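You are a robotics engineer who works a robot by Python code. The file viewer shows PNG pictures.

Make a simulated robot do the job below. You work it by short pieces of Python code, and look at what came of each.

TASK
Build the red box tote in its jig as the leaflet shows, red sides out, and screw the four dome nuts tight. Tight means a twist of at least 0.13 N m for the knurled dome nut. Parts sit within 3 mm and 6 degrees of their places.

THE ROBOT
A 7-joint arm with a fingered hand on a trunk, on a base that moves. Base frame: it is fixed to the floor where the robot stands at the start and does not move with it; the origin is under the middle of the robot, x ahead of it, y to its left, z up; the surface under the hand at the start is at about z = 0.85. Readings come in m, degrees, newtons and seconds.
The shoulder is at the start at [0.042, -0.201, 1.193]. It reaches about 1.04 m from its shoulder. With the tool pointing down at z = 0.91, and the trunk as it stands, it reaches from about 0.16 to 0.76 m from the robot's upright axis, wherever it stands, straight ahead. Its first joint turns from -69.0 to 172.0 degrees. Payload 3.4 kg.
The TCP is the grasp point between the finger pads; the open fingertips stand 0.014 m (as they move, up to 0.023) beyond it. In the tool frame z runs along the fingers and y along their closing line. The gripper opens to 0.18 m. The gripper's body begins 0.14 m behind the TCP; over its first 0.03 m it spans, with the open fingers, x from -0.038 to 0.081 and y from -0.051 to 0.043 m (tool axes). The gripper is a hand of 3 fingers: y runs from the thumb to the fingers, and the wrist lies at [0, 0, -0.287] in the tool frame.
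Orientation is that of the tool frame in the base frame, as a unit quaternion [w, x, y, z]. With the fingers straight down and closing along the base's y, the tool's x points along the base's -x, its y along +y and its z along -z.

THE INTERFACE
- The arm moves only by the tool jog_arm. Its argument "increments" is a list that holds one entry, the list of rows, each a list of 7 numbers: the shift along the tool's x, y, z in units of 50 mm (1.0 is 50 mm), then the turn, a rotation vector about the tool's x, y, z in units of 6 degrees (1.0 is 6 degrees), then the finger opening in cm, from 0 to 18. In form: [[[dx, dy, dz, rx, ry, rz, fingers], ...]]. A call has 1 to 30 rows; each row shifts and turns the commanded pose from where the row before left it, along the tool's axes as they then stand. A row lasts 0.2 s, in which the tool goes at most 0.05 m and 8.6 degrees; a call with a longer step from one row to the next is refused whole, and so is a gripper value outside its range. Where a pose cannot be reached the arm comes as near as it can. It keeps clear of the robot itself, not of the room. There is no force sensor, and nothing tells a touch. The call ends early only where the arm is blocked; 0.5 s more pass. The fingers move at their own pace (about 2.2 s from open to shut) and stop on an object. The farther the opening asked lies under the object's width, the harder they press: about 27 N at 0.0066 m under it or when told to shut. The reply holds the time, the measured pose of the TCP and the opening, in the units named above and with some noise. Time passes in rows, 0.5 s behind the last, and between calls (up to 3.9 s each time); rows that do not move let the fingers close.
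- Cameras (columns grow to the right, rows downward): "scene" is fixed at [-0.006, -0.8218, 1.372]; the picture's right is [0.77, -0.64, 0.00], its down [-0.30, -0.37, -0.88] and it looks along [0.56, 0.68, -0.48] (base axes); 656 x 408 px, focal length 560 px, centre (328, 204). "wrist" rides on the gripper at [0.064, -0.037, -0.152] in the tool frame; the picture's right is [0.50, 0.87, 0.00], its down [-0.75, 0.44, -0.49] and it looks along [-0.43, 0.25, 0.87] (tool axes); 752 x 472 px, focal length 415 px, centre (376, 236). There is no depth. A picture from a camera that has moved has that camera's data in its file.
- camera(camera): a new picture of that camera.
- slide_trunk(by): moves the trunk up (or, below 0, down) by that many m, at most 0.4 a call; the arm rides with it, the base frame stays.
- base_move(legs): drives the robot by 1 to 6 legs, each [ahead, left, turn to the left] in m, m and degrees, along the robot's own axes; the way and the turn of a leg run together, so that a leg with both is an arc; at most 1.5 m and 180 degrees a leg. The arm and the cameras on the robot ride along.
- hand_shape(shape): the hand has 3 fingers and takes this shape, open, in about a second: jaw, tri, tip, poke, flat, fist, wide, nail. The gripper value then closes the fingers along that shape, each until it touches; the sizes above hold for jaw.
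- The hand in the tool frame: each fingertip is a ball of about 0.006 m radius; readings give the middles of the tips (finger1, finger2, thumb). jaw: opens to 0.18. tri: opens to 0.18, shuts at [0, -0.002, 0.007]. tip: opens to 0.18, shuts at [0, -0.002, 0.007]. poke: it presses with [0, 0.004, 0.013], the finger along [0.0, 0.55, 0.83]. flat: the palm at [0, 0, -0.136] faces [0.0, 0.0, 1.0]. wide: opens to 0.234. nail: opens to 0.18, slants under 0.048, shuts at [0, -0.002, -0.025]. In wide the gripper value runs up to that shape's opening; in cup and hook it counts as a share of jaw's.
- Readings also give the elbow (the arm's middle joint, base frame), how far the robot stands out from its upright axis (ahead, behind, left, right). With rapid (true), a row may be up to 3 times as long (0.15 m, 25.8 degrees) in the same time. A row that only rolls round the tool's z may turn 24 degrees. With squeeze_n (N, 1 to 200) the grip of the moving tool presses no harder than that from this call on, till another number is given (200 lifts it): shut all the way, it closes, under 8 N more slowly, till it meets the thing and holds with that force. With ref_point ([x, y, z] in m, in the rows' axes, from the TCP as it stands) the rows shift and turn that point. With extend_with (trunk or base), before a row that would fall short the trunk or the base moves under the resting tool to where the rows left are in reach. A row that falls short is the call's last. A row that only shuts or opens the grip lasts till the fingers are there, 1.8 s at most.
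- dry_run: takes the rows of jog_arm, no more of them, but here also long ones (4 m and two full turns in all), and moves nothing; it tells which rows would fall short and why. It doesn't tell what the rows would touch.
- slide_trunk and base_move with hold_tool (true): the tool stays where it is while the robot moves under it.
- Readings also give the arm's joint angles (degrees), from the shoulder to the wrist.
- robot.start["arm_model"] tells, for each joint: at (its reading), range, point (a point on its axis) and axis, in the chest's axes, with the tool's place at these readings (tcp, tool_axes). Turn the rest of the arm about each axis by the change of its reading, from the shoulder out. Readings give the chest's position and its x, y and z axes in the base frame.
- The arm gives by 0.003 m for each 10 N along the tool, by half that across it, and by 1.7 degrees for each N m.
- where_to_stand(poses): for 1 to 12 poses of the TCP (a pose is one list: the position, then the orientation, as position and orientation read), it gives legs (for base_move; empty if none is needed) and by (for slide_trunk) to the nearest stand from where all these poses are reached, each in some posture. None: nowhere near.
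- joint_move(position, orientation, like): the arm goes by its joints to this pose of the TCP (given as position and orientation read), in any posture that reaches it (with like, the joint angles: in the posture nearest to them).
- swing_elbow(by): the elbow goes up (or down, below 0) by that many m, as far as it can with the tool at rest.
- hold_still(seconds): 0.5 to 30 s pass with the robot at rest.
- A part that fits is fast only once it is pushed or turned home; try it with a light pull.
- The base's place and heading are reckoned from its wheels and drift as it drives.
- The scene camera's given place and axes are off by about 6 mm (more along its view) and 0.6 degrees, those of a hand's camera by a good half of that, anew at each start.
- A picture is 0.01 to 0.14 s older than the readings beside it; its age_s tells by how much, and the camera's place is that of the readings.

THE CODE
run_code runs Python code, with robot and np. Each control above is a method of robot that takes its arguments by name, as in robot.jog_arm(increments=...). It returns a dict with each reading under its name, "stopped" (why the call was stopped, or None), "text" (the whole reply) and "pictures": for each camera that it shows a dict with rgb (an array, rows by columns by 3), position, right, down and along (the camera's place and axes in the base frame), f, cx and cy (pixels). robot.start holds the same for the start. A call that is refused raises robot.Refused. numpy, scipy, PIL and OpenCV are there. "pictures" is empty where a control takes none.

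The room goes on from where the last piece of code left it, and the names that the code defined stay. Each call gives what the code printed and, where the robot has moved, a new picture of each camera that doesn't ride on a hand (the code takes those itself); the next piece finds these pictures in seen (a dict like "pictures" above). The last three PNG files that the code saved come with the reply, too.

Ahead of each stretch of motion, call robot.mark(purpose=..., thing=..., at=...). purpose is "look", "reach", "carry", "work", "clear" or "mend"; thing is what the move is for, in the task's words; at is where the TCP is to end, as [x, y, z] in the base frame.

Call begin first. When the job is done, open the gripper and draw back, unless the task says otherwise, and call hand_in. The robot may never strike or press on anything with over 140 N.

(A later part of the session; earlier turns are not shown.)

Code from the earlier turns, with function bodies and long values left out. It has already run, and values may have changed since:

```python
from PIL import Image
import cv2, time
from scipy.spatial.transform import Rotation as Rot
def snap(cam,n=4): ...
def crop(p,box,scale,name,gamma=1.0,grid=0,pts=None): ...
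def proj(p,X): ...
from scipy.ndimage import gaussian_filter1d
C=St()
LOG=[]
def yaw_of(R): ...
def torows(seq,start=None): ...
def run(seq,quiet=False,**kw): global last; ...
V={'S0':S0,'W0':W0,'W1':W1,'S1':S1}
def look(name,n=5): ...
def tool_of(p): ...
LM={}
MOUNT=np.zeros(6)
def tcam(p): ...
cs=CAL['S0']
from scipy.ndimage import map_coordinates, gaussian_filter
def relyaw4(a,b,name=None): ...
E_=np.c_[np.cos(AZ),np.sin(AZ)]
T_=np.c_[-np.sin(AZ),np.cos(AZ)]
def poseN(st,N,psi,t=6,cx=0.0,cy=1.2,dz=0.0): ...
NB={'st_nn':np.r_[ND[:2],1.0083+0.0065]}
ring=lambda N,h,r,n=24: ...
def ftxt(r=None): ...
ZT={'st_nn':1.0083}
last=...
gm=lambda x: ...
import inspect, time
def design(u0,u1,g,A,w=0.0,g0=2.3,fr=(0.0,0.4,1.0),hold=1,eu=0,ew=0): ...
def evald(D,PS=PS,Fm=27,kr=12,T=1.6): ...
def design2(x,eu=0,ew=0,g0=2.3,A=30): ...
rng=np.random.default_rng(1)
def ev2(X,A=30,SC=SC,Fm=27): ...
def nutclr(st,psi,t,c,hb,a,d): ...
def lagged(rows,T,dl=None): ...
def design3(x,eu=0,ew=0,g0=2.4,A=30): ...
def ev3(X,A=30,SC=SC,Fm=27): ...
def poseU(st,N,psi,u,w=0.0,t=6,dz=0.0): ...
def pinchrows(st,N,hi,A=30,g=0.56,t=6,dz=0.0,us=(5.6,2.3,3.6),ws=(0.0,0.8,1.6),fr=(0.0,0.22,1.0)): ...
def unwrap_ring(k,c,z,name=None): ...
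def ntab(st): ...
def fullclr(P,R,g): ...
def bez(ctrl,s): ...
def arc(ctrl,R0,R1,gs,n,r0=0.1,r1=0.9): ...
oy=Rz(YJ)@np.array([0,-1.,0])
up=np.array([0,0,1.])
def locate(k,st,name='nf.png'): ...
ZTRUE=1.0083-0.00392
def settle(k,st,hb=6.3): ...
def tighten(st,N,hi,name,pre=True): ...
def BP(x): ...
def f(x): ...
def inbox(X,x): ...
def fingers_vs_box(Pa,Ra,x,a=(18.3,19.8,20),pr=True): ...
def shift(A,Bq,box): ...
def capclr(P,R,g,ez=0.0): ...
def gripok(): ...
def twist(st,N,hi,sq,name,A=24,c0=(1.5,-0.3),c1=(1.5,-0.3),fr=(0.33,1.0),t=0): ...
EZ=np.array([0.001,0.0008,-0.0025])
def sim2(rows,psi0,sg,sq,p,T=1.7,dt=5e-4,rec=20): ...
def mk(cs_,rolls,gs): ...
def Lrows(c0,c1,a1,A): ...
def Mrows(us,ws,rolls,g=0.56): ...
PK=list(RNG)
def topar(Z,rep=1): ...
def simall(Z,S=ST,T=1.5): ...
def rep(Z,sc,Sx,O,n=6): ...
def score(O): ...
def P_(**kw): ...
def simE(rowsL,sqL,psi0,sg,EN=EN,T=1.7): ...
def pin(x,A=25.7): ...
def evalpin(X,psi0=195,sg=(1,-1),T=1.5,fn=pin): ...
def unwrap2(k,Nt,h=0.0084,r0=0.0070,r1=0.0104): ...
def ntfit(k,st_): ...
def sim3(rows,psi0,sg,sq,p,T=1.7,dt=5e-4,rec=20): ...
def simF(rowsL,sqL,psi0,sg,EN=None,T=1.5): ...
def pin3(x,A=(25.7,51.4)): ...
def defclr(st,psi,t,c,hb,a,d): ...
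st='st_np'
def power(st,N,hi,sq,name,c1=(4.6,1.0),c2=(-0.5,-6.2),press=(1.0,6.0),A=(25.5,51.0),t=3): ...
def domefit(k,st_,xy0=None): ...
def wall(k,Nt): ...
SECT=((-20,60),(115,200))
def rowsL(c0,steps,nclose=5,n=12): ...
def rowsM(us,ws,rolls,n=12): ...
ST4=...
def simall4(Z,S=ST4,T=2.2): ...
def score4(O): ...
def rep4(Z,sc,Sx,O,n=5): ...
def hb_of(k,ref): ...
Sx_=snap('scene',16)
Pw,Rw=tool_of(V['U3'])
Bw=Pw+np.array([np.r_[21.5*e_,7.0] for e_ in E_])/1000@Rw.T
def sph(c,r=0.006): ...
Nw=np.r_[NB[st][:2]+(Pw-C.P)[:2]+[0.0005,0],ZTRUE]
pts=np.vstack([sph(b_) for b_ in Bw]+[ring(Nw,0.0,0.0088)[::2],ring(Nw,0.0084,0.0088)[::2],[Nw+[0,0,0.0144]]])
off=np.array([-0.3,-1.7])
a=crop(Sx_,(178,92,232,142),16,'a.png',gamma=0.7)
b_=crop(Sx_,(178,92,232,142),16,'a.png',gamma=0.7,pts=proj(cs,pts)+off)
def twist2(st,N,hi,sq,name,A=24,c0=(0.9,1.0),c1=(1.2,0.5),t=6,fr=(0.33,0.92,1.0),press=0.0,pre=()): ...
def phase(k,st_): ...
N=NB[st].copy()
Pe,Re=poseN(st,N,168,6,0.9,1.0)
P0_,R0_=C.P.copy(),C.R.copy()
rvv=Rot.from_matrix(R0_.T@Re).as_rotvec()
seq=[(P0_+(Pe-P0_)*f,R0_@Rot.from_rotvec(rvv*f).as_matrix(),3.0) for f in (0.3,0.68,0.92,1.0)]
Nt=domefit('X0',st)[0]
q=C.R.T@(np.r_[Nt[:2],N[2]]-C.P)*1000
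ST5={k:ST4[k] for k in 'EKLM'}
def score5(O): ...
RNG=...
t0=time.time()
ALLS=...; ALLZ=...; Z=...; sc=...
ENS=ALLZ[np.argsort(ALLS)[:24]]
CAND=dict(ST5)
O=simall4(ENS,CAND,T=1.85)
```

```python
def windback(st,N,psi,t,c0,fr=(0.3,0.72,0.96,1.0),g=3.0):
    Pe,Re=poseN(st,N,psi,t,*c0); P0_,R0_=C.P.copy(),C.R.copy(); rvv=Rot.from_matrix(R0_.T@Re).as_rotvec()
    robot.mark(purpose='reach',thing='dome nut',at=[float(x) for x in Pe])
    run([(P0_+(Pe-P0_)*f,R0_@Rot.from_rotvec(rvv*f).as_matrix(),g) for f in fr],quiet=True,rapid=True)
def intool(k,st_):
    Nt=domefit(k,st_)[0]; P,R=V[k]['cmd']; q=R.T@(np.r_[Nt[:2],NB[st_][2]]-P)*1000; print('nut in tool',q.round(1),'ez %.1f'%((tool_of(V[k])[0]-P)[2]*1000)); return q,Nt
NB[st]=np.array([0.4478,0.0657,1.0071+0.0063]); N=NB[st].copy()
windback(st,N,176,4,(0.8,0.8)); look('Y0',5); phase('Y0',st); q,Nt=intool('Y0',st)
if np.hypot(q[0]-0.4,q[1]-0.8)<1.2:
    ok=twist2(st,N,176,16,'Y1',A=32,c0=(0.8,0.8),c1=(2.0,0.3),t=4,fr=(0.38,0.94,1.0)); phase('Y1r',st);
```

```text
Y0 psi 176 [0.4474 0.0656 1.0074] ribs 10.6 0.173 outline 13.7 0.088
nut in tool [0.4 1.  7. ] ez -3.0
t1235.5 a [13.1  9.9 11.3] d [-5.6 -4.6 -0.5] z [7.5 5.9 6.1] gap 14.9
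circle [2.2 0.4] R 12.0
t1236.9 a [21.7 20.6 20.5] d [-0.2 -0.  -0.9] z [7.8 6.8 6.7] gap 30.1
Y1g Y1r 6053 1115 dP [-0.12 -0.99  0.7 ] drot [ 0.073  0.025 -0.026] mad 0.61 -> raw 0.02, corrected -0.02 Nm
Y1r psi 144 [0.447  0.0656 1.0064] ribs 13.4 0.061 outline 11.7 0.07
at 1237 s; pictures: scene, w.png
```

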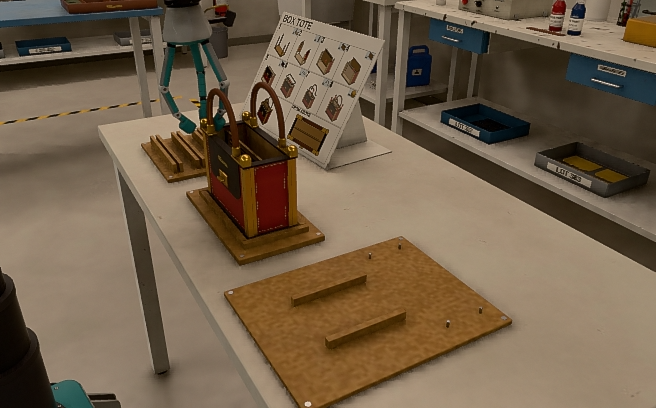

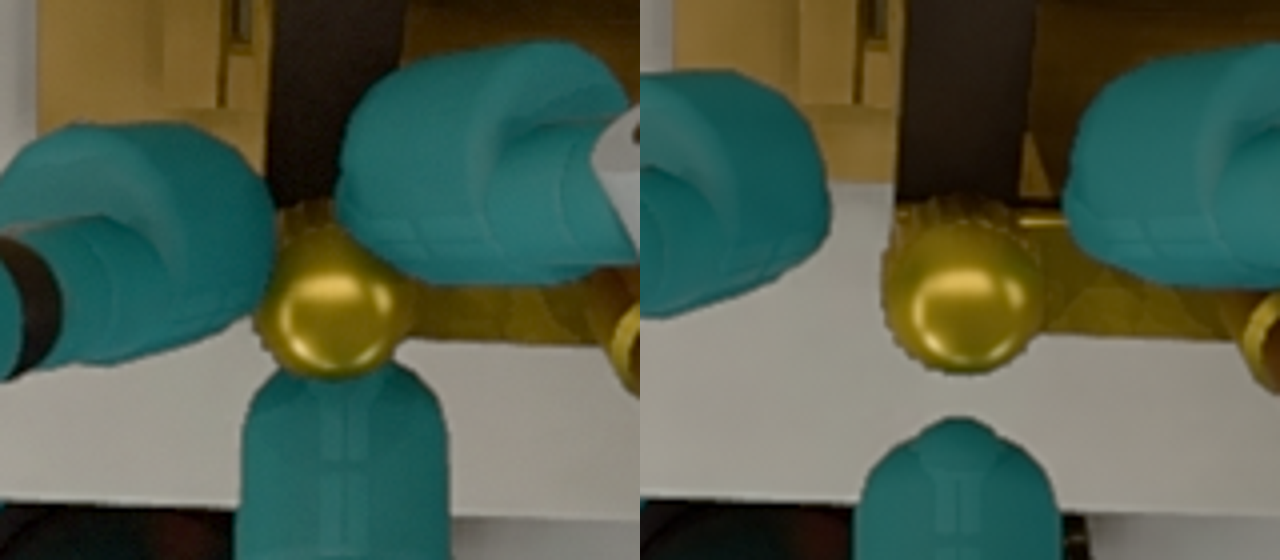

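```python
def onz(uv,z):
    d_=cs['along']+(uv[0]-cs['cx'])/cs['f']*cs['right']+(uv[1]-cs['cy'])/cs['f']*cs['down']; return cs['position']+d_*(z-cs['position'][2])/d_[2]
print('leaflet foot corners',onz((328,168),0.85).round(3),onz((238,136),0.85).round(3),onz((392,152),0.85).round(3))
st='st_pp'; ZT[st]=1.0064; NB[st]=np.r_[NB['st_np'][:2]+(LM['st_pp']-LM['st_np'])[:2],ZT[st]+0.0066]; N=NB[st].copy(); print(N)
Pe,Re=poseN(st,N,69,5,0.8,0.9); py=-oy
ctrl=[C.P,C.P+py*0.002+up*0.022,C.P+py*0.03+up*0.04,Pe+py*0.03+up*0.04,Pe+py*0.002+up*0.024,Pe]
seq=arc(ctrl,C.R,Re,3.0,14,r0=0.12,r1=0.92)
for P,R,g in seq: print(P.round(3),round(yaw_of(R)%360),capclr(P+EZ,R,g))
print(np.abs(np.array(torows(seq))).max(0).round(2)); print(robot.dry_run(increments=[torows(seq+[poseN(st,N,45,5,1,1)+(3.0,),poseN(st,N,24,5,1,1)+(3.0,)])])['text'])
```

```text
leaflet foot corners [0.723 0.039 0.85 ] [0.672 0.331 0.85 ] [0.899 0.013 0.85 ]
[0.5287 0.0513 1.013 ]
[0.446 0.068 1.024] 144 [ 4.8  5.4  7.7 78.5]
[0.447 0.07  1.029] 143 [ 7.6  6.2  8.5 84. ]
[0.449 0.072 1.035] 138 [12.4  8.5  9.3 91.2]
[0.454 0.076 1.041] 132 [19.5 13.  12.3 99.2]
[0.463 0.079 1.047] 125 [ 27.5  18.9  17.6 106.9]
[0.476 0.08  1.051] 117 [ 35.   25.8  24.9 109.1]
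[0.492 0.079 1.052] 109 [ 36.5  33.9  33.  108.5]
[0.506 0.075 1.051] 100 [ 35.2  25.1  25.9 105.6]
[0.518 0.069 1.047] 92 [ 28.   18.6  18.9 100.3]
[0.526 0.063 1.042] 84 [20.2 13.8 13.8 93. ]
[0.529 0.058 1.035] 78 [13.3  9.1 11.  84.7]
[0.53  0.054 1.029] 72 [ 8.6  6.5 10.3 76.9]
[0.53  0.053 1.024] 69 [ 7.   5.4 10.8 70.6]
[0.53  0.052 1.02 ] 69 [ 3.8  5.2 10.4 66.8]
[0.17 0.26 0.13 0.12 0.05 1.43 3.  ]
every row is in reach
fingertips at the last pose, as now bent (base frame): [[0.51, 0.053, 1.012], [0.543, 0.069, 1.01], [0.54, 0.032, 1.012]]
at 1237 s; pictures: scene
```

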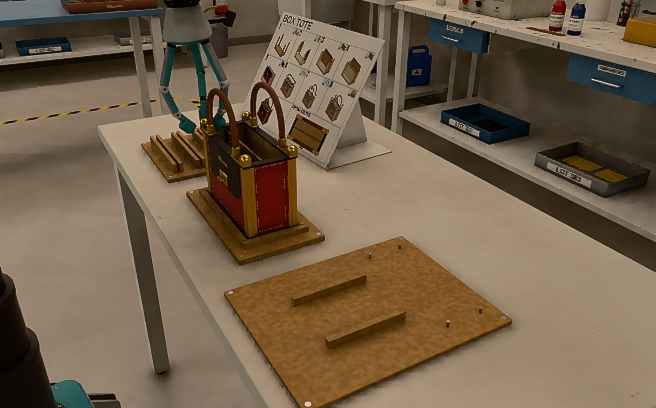

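```python
import time, inspect
print(C.P.round(4), C.g)
for s_ in seq: print(np.round(s_[0],4), round(yaw_of(s_[1])%360,1), s_[2])
robot.mark(purpose='reach',thing='dome nut',at=[float(x) for x in seq[-1][0]])
run(seq,quiet=True); look('pp10',5); print(ftxt())
N=settle('pp10',st,6.5)
Image.fromarray(V['pp10']['rgb'].astype(np.uint8)).save('a.png')
Image.fromarray(crop(V['pp10'],(300,130,460,270),4,'w.png',gamma=0.7)).save('w.png')
```

```text
[0.4461 0.0675 1.0202] 3.0
[0.4462 0.0681 1.0238] 144.0 3.0
[0.4469 0.0697 1.0289] 142.8 3.0
[0.4491 0.0725 1.035 ] 138.3 3.0
[0.4542 0.076  1.0413] 132.4 3.0
[0.4634 0.079  1.0469] 125.3 3.0
[0.4764 0.0803 1.0508] 117.3 3.0
[0.4916 0.0789 1.0522] 108.8 3.0
[0.5064 0.0748 1.051 ] 100.3 3.0
[0.5181 0.069  1.0473] 92.0 3.0
[0.5256 0.0629 1.0418] 84.4 3.0
[0.5292 0.0578 1.0355] 77.8 3.0
[0.5304 0.0544 1.0292] 72.4 3.0
[0.5304 0.0527 1.0238] 68.9 3.0
[0.5304 0.0521 1.0199] 68.9 3.0
t1240.1 a [21.7 20.6 20.5] d [-0.2 -0.  -0.9] z [7.8 6.8 6.7] gap 30.1
pp10 xy [0.5288 0.0507] shift mm [ 0.08 -0.65] tool [1.38 0.59 7.01] dr 1.04 n 33 mad 0.25
u,w 0.9 1.2
pp10 psi 69 c [0.28 1.94] world phase 2.9 score 11.82 amp 6.19 vis 1.00 | alt [ 7.01  2.08 -0.91 12.8 ]
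ZT 1.0065 N [0.5288 0.0507 1.013 ]
at 1240 s; pictures: scene, nf.png, a.png, w.png
```

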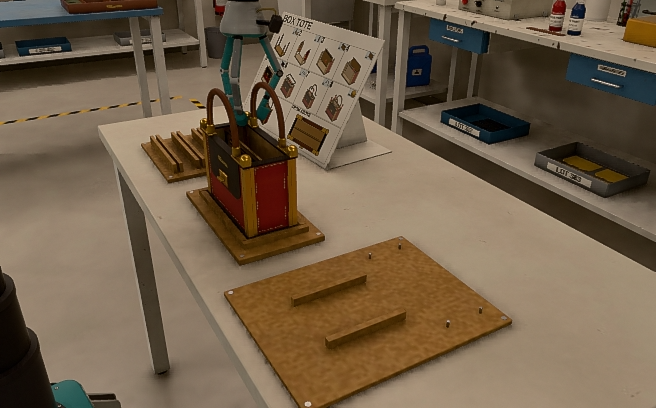

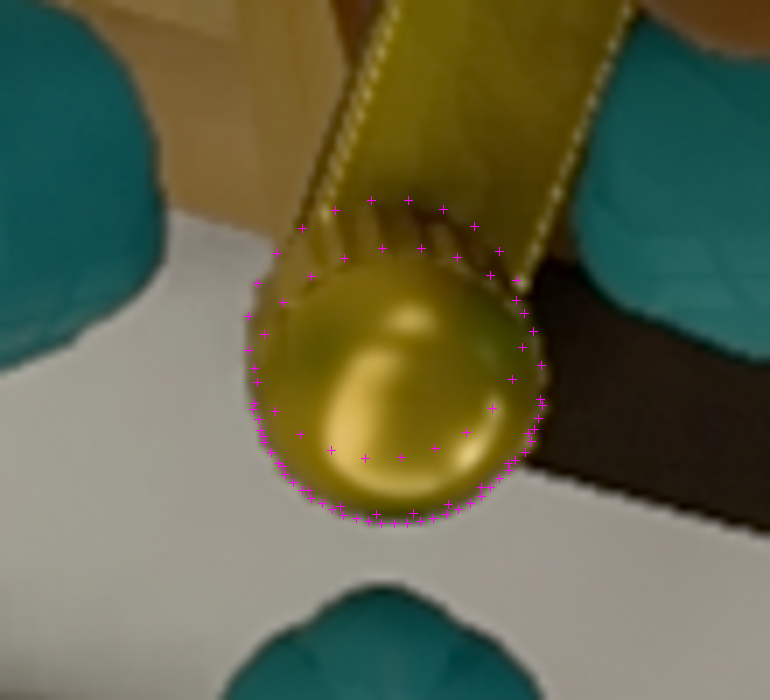

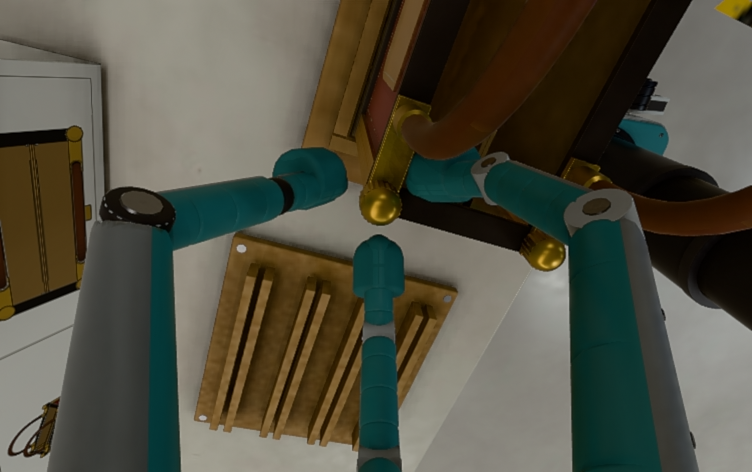

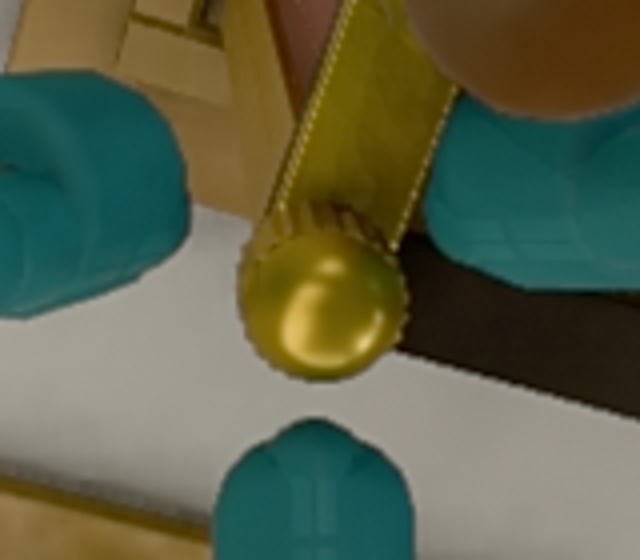

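```python
TB0=-90
def wall(k,Nt):
    W=V[k]; tc=tcam(W); P,R=W['cmd']; tb=np.radians(np.arange(TB0,TB0+360,0.25)); rows=[]
    for h in np.arange(0.0084,0,-0.00014):
        U=proj(tc,(Nt+np.c_[0.0085*np.cos(tb),0.0085*np.sin(tb),h+0*tb]-P)@R); rows.append(np.stack([map_coordinates(W['rgb'][...,j],[U[:,1]-.5,U[:,0]-.5],order=3) for j in range(3)],-1))
    for r in np.arange(0.0078,0.0098,0.00004):
        U=proj(tc,(Nt+np.c_[r*np.cos(tb),r*np.sin(tb),0.0084+0*tb]-P)@R); rows.append(np.stack([map_coordinates(W['rgb'][...,j],[U[:,1]-.5,U[:,0]-.5],order=3) for j in range(3)],-1))
    A=np.array(rows); a=(255*np.clip(A/190,0,1)**0.7).astype(np.uint8).copy()
    for x in range(0,1440,60): a[:6,x]=(255,0,255); a[58:62,x]=(255,0,255)
    cv2.putText(a,k,(4,24),0,0.6,(255,255,255),2)
    def ph(sig,lo,hi):
        m_=(tb>=np.radians(lo))&(tb<np.radians(hi)); s_=sig-gaussian_filter1d(sig,30); F=(s_[m_]*np.hanning(m_.sum())*np.exp(24j*tb[m_])).sum(); return round(np.degrees(np.angle(F))/24%15,1),round(abs(F)/m_.sum()*4,3)
    return a,ph(np.log(A[12:45,:,0]+10).mean(0),*SECT[0]),ph(-np.log(A[60:,:,2]+25).mean(0),*SECT[1])
TB0=0; SECT=((235,315),(20,110))
a=phase('pp10',st); Image.fromarray(a).save('a.png'); print(intool('pp10',st))
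```

```text
pp10 psi 69 [0.5287 0.0514 1.0065] ribs 1.8 0.115 outline 14.5 0.082
nut in tool [0.8 0.9 7. ] ez -2.1
(array([0.7697, 0.9388, 6.9848]), array([0.5287, 0.0514, 1.0065]))
at 1240 s; pictures: a.png
```

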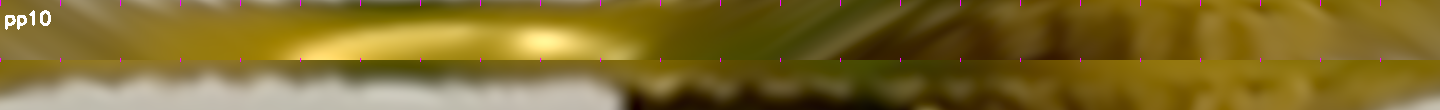

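```python
N=np.array([0.5287,0.0513,1.013]); NB[st]=N.copy()
ok=twist2(st,N,69,16,'pp11',A=32,c0=(0.8,0.9),c1=(2,0.3),t=5,fr=(0.38,0.94,1))
SECT=((205,285),(10,100))
a=phase('pp11r',st); Image.fromarray(np.vstack([wall('pp10',domefit('pp10',st)[0])[0],a])).save('a.png'); print(intool('pp11r',st))
```

```text
t1242.2 a [15.3 10.9 10.6] d [-3.7 -0.9  0.6] z [6.4 6.2 5.5] gap 16.5
circle [2.8 1.8] R 12.6
t1243.5 a [20.8 21.3 21. ] d [-1.4 -0.4  0. ] z [7.9 6.3 6.9] gap 29.2
pp11g pp11r 2538 0 dP [-0.15  0.62 -0.41] drot [-0.002  0.18   0.155] mad 0.48 -> raw -0.09, corrected -0.07 Nm
pp11r psi 37 [0.5288 0.0516 1.0068] ribs 12.7 0.047 outline 13.8 0.04
nut in tool [1.7 0.5 7. ] ez -2.4
(array([1.7388, 0.5121, 6.9778]), array([0.5288, 0.0516, 1.0068]))
at 1244 s; pictures: scene, w.png, a.png
```

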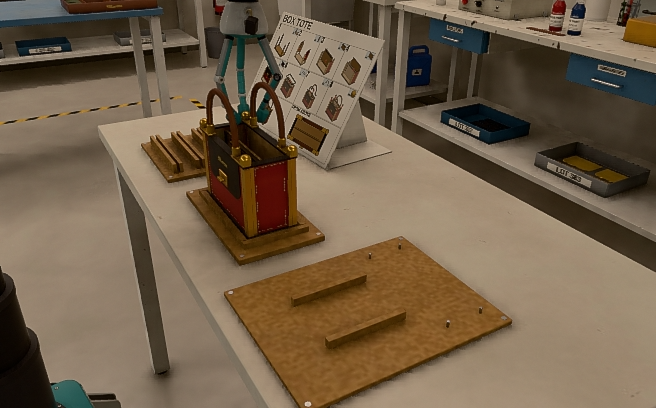

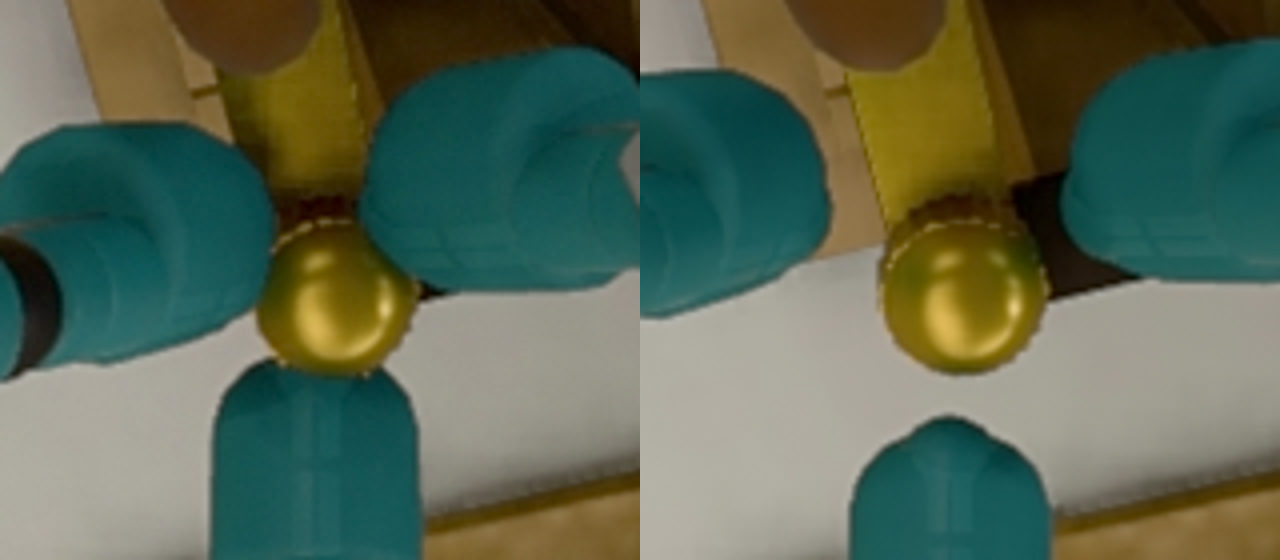

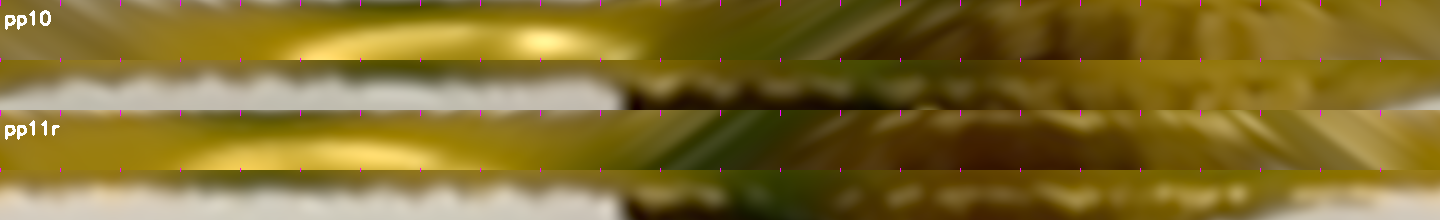

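```python
windback(st,N,69,5,(0.8,0.9)); look('pp12',5); print(ftxt())
SECT=((235,315),(20,110))
a=phase('pp12',st); Image.fromarray(np.vstack([wall('pp10',domefit('pp10',st)[0])[0],a])).save('a.png'); print(intool('pp12',st))
Image.fromarray(np.hstack([crop(V[k],(340,165,420,240),8,'w.png',gamma=0.7) for k in('pp10','pp12')])).save('w.png')
```

```text
t1244.8 a [21.  20.9 21. ] d [ 0.8 -0.3  0. ] z [8.4 8.3 6.9] gap 28.9
pp12 psi 69 [0.5285 0.0519 1.0071] ribs 1.5 0.138 outline 13.6 0.06
nut in tool [0.3 1.3 7. ] ez -2.7
(array([0.3232, 1.3324, 6.9866]), array([0.5285, 0.0519, 1.0071]))
at 1245 s; pictures: scene, a.png, w.png
```

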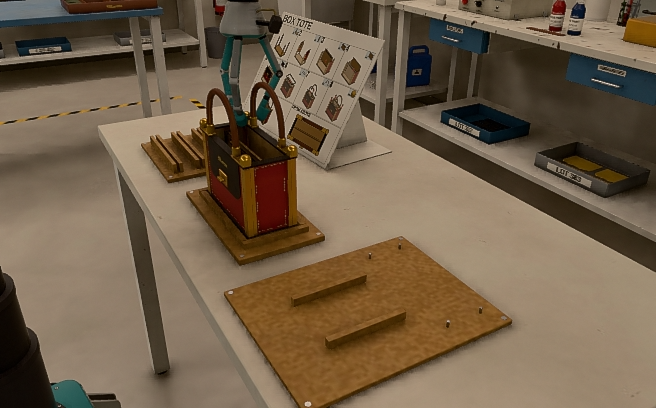

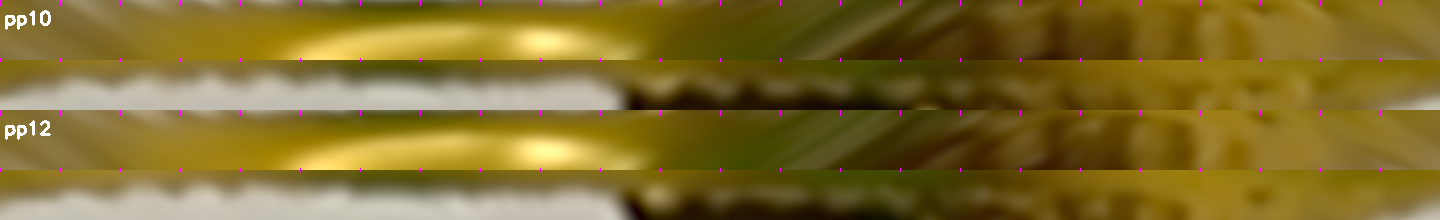

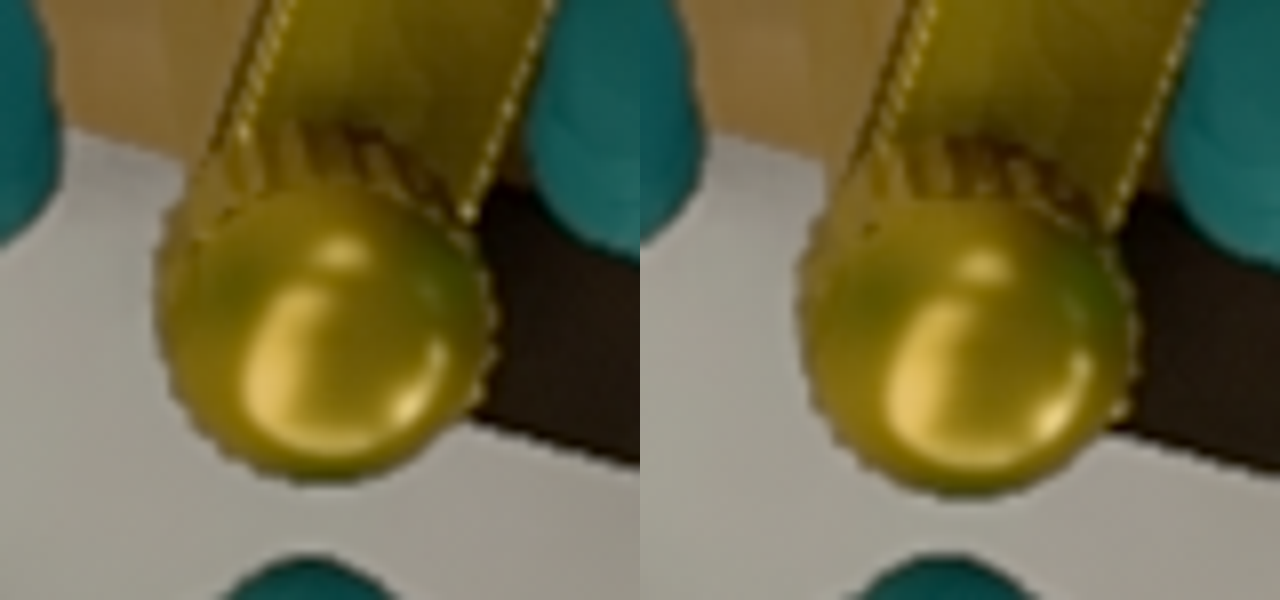

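```python
print(len(LOG)); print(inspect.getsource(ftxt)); print(E_,T_); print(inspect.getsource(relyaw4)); print(list(last.keys()))
def row(i):
    P,R,g,r=LOG[i]; ft=np.array(r['fingertips'])*1000; a=(ft[:,:2]*E_).sum(1); d=(ft[:,:2]*T_).sum(1)
    A=np.c_[2*ft[:,:2],np.ones(3)]; s=np.linalg.solve(A,(ft[:,:2]**2).sum(1)); Rc=np.sqrt(s[2]+s[0]**2+s[1]**2)
    return '%d t%.1f xy(%.0f,%.0f) psi%.0f g%.1f a%s d%s sum%.1f c%s R%.1f'%(i,r['clock'],P[0]*1000,P[1]*1000,yaw_of(R)%360,g,a.round(1),d.round(1),d.sum(),s[:2].round(1),Rc)
out=[]
for i in range(max(1,len(LOG)-150),len(LOG)):
    if LOG[i][2]<2.0: out.append(row(i)+'  prev psi%.0f g%.1f t%.1f'%(yaw_of(LOG[i-1][1])%360,LOG[i-1][2],LOG[i-1][3]['clock']))
print('\n'.join(out[-90:]))
```

```text
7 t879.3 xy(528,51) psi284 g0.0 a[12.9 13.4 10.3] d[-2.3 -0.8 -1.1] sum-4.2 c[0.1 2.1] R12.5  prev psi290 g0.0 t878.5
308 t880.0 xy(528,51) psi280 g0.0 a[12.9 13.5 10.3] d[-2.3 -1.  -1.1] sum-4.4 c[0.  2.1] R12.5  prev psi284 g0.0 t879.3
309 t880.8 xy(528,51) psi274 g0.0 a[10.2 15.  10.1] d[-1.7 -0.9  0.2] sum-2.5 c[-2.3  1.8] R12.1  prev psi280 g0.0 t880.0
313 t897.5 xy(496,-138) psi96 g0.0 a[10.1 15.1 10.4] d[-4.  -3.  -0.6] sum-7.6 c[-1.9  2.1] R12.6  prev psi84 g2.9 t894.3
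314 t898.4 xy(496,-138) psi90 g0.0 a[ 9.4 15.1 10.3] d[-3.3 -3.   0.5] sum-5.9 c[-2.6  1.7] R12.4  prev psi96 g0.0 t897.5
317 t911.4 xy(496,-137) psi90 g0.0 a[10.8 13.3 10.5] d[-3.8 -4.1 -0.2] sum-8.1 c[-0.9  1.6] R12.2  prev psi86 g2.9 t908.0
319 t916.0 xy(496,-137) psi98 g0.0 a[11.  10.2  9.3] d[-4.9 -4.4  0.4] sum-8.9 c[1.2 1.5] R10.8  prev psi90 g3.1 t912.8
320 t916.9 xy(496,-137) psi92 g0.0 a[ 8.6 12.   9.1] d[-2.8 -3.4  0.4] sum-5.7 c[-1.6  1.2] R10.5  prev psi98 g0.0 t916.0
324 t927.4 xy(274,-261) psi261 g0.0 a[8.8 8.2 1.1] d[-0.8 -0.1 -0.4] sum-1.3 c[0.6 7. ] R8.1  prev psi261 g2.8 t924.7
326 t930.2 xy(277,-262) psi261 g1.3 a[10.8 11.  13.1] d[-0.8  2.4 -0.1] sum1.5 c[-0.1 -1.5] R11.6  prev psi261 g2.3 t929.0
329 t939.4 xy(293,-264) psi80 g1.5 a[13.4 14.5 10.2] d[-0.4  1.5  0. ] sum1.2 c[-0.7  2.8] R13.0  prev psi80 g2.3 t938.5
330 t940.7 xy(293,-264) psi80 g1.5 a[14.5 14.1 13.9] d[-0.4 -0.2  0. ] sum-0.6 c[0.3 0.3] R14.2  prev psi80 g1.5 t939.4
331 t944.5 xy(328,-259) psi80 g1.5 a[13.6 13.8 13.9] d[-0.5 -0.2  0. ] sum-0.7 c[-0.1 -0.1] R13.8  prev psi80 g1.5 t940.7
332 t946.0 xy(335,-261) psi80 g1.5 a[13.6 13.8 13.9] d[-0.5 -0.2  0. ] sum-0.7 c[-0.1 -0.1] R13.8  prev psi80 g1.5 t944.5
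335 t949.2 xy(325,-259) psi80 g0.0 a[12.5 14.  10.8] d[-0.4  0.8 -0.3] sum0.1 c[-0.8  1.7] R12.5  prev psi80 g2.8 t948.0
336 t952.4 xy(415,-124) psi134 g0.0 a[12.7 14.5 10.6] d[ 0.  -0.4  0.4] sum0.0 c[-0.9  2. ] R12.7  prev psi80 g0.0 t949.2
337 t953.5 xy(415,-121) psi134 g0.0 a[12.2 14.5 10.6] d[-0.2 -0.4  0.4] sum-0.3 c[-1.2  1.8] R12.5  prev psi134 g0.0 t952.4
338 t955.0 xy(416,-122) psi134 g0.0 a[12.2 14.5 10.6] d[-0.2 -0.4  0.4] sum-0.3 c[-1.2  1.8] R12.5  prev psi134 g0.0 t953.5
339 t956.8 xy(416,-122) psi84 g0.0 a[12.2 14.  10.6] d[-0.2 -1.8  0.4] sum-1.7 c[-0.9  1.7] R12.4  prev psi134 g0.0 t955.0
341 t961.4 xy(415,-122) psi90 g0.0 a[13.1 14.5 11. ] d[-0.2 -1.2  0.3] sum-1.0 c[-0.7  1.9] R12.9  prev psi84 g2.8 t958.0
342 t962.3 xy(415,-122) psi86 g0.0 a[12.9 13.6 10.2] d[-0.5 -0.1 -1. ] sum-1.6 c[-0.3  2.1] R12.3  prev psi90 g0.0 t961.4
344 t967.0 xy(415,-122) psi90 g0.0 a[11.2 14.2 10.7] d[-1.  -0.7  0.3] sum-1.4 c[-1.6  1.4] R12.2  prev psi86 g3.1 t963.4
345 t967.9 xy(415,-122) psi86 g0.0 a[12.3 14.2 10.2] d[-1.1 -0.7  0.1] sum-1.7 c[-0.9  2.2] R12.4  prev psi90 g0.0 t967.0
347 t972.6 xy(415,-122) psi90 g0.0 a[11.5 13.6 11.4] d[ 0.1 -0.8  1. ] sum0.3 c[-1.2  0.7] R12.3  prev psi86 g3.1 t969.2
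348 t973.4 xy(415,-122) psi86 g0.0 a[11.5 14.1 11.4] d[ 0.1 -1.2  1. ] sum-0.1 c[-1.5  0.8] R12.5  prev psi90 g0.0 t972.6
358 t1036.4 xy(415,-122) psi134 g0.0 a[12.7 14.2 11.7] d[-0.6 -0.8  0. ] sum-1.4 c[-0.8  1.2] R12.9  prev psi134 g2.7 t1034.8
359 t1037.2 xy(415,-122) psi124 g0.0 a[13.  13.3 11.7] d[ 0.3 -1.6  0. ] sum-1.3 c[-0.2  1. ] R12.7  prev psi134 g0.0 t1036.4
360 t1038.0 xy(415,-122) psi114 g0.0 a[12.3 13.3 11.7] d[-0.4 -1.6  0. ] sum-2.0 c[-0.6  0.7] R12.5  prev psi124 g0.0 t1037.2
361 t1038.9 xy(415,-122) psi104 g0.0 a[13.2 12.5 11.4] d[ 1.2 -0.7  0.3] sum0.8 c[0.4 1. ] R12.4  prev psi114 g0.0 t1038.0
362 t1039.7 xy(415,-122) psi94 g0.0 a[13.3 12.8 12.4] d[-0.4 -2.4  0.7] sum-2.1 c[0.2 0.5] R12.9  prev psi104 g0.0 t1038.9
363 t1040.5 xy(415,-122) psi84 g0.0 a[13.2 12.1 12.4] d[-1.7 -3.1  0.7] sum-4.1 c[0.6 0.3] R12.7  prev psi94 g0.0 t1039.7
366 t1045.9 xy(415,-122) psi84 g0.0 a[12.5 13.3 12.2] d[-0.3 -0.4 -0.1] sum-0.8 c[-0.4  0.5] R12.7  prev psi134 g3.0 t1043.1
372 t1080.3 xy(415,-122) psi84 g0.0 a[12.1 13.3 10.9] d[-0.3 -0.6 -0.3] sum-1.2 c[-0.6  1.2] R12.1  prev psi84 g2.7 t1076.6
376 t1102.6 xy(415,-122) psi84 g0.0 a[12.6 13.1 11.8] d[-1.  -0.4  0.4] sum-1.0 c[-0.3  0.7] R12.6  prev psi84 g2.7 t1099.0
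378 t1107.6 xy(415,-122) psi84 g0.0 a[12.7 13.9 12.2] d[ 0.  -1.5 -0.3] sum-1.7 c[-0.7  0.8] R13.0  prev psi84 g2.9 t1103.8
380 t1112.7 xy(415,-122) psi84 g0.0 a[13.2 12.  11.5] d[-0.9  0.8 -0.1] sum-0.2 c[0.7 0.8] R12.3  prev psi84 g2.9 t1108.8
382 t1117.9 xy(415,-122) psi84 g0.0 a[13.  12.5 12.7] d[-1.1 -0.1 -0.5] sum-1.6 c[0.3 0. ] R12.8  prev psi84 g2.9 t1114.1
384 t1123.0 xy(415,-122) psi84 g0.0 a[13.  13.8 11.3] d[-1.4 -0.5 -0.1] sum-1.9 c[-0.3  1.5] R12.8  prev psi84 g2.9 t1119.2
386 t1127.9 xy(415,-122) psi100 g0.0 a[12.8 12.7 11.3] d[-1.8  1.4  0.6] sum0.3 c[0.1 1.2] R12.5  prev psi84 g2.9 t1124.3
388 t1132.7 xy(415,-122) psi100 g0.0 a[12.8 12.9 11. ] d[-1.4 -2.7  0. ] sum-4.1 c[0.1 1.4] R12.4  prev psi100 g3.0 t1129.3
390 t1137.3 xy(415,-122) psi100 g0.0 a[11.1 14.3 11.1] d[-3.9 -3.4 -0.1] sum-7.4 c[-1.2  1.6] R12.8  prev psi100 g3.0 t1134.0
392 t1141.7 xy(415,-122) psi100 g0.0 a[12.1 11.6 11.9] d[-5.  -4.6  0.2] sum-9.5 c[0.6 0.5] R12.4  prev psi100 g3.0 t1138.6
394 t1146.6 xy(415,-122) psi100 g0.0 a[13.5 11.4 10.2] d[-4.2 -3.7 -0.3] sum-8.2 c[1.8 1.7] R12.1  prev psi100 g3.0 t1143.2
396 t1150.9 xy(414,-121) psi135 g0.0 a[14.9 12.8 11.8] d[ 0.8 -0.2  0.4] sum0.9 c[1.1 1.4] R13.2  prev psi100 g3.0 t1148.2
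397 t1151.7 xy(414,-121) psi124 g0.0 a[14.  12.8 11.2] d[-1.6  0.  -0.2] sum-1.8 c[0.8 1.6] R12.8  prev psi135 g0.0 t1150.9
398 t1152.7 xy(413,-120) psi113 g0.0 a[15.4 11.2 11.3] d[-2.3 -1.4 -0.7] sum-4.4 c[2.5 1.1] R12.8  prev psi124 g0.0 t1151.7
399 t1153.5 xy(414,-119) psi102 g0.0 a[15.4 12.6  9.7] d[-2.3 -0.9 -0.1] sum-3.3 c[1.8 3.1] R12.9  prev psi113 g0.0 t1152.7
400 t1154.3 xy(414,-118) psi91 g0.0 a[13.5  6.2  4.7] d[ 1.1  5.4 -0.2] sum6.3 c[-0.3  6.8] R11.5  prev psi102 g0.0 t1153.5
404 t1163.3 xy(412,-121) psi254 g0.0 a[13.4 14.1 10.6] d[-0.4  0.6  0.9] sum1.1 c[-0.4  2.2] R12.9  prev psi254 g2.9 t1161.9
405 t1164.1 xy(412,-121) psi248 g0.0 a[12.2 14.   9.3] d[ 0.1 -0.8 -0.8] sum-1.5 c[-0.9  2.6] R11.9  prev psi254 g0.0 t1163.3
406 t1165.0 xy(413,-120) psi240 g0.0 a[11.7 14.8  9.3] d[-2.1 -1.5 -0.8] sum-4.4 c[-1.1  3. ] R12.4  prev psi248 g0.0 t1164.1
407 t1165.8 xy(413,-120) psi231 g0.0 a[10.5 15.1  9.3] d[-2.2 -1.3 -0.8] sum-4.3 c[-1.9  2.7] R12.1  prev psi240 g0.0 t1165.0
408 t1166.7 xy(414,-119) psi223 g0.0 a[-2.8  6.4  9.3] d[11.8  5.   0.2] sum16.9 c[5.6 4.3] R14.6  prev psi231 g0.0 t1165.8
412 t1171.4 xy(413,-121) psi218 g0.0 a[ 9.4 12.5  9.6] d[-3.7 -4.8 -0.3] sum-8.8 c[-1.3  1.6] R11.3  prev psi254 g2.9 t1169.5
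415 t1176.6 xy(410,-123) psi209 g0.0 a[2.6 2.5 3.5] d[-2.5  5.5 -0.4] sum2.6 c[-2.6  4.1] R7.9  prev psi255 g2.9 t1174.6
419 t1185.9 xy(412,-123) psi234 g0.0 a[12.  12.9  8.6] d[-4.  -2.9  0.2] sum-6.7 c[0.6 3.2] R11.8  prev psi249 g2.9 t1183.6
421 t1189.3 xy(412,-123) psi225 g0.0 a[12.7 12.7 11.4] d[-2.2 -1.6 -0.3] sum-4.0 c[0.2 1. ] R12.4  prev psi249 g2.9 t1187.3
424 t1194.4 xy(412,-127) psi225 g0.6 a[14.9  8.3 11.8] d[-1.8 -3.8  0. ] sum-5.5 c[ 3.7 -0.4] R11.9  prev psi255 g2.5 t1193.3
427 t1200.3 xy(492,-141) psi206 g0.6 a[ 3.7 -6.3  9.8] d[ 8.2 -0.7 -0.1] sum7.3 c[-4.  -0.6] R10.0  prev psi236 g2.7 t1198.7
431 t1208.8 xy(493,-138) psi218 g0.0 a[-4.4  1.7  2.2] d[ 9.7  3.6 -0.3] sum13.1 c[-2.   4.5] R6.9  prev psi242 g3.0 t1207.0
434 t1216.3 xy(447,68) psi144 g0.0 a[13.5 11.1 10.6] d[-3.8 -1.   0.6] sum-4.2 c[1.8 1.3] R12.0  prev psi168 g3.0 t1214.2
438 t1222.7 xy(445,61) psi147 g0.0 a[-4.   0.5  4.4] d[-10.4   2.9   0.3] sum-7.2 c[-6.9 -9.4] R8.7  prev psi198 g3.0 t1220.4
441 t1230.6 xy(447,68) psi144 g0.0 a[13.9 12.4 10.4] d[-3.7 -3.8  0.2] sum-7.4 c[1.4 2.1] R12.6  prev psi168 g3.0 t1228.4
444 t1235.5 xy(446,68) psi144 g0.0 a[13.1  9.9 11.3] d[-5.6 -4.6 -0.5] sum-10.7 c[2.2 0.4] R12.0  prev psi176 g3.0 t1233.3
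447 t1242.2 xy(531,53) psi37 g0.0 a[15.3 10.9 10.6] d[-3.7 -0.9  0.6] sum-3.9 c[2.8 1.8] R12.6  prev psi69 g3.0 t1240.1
at 1245 s; pictures: none, as the robot has not moved
```

```python
ok=twist2(st,N,69,16,'pp13',A=32,c0=(0.8,0.9),c1=(1.4,0.6),t=5,fr=(0.38,0.94,1))
print(row(len(LOG)-(2 if ok else 1)))
SECT=((205,285),(10,100))
a=phase('pp13r',st); Image.fromarray(np.vstack([wall('pp11r',domefit('pp11r',st)[0])[0],a])).save('a.png'); print(intool('pp13r',st))
```

```text
t1247.2 a [12.8 10.4 12.1] d [-4.  -4.4 -0.1] z [7.5 5.7 6. ] gap 14.1
circle [ 1.3 -0. ] R 12.1
t1248.3 a [20.8 21.5 21.3] d [-0.8 -0.3  0.2] z [6.5 7.  6.8] gap 30.9
pp13g pp13r 2875 0 dP [ 0.71 -0.65  0.01] drot [0.608 0.006 0.053] mad 0.58 -> raw -0.03, corrected -0.06 Nm
450 t1247.2 xy(531,52) psi37 g0.0 a[12.8 10.4 12.1] d[-4.  -4.4 -0.1] sum-8.5 c[ 1.3 -0. ] R12.1
pp13r psi 37 [0.5293 0.0507 1.0059] ribs 12.9 0.07 outline 12.4 0.062
nut in tool [ 1.2 -0.3  7. ] ez -1.6
(array([ 1.25  , -0.2666,  6.9841]), array([0.5293, 0.0507, 1.0059]))
at 1248 s; pictures: scene, w.png, a.png
```

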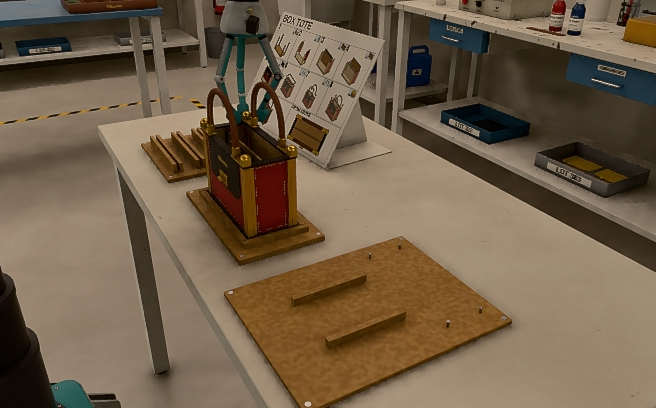

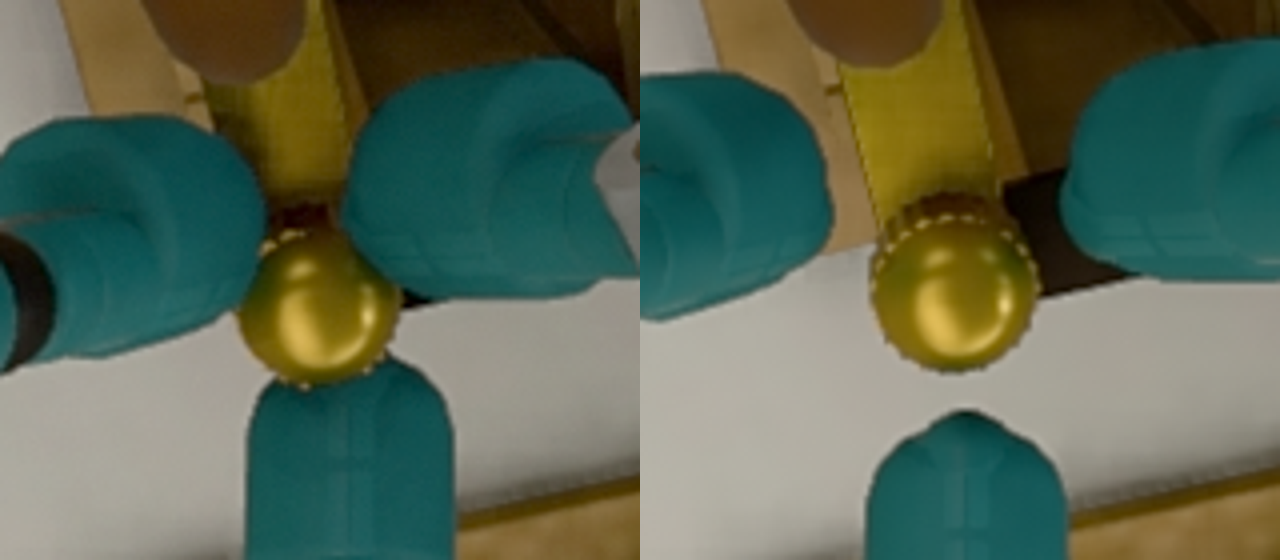

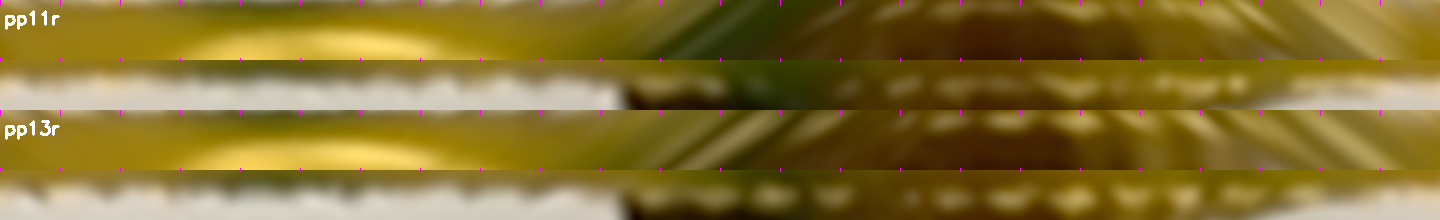

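```python
windback(st,N,69,5,(0.8,0.9)); look('pp14',5); print(ftxt())
SECT=((235,315),(20,110))
a=phase('pp14',st); Image.fromarray(np.vstack([wall(k,domefit(k,st)[0])[0] for k in('pp10','pp12')]+[a])).save('a.png'); print(intool('pp14',st))
```

```text
t1249.5 a [22.1 21.  21.3] d [-0.4  1.6  0.2] z [6.4 6.8 6.8] gap 30.8
pp14 psi 69 [0.5294 0.0508 1.0067] ribs 0.1 0.109 outline 12.5 0.061
nut in tool [1. 0. 7.] ez -2.4
(array([1.0032, 0.0241, 6.9718]), array([0.5294, 0.0508, 1.0067]))
at 1250 s; pictures: scene, a.png
```

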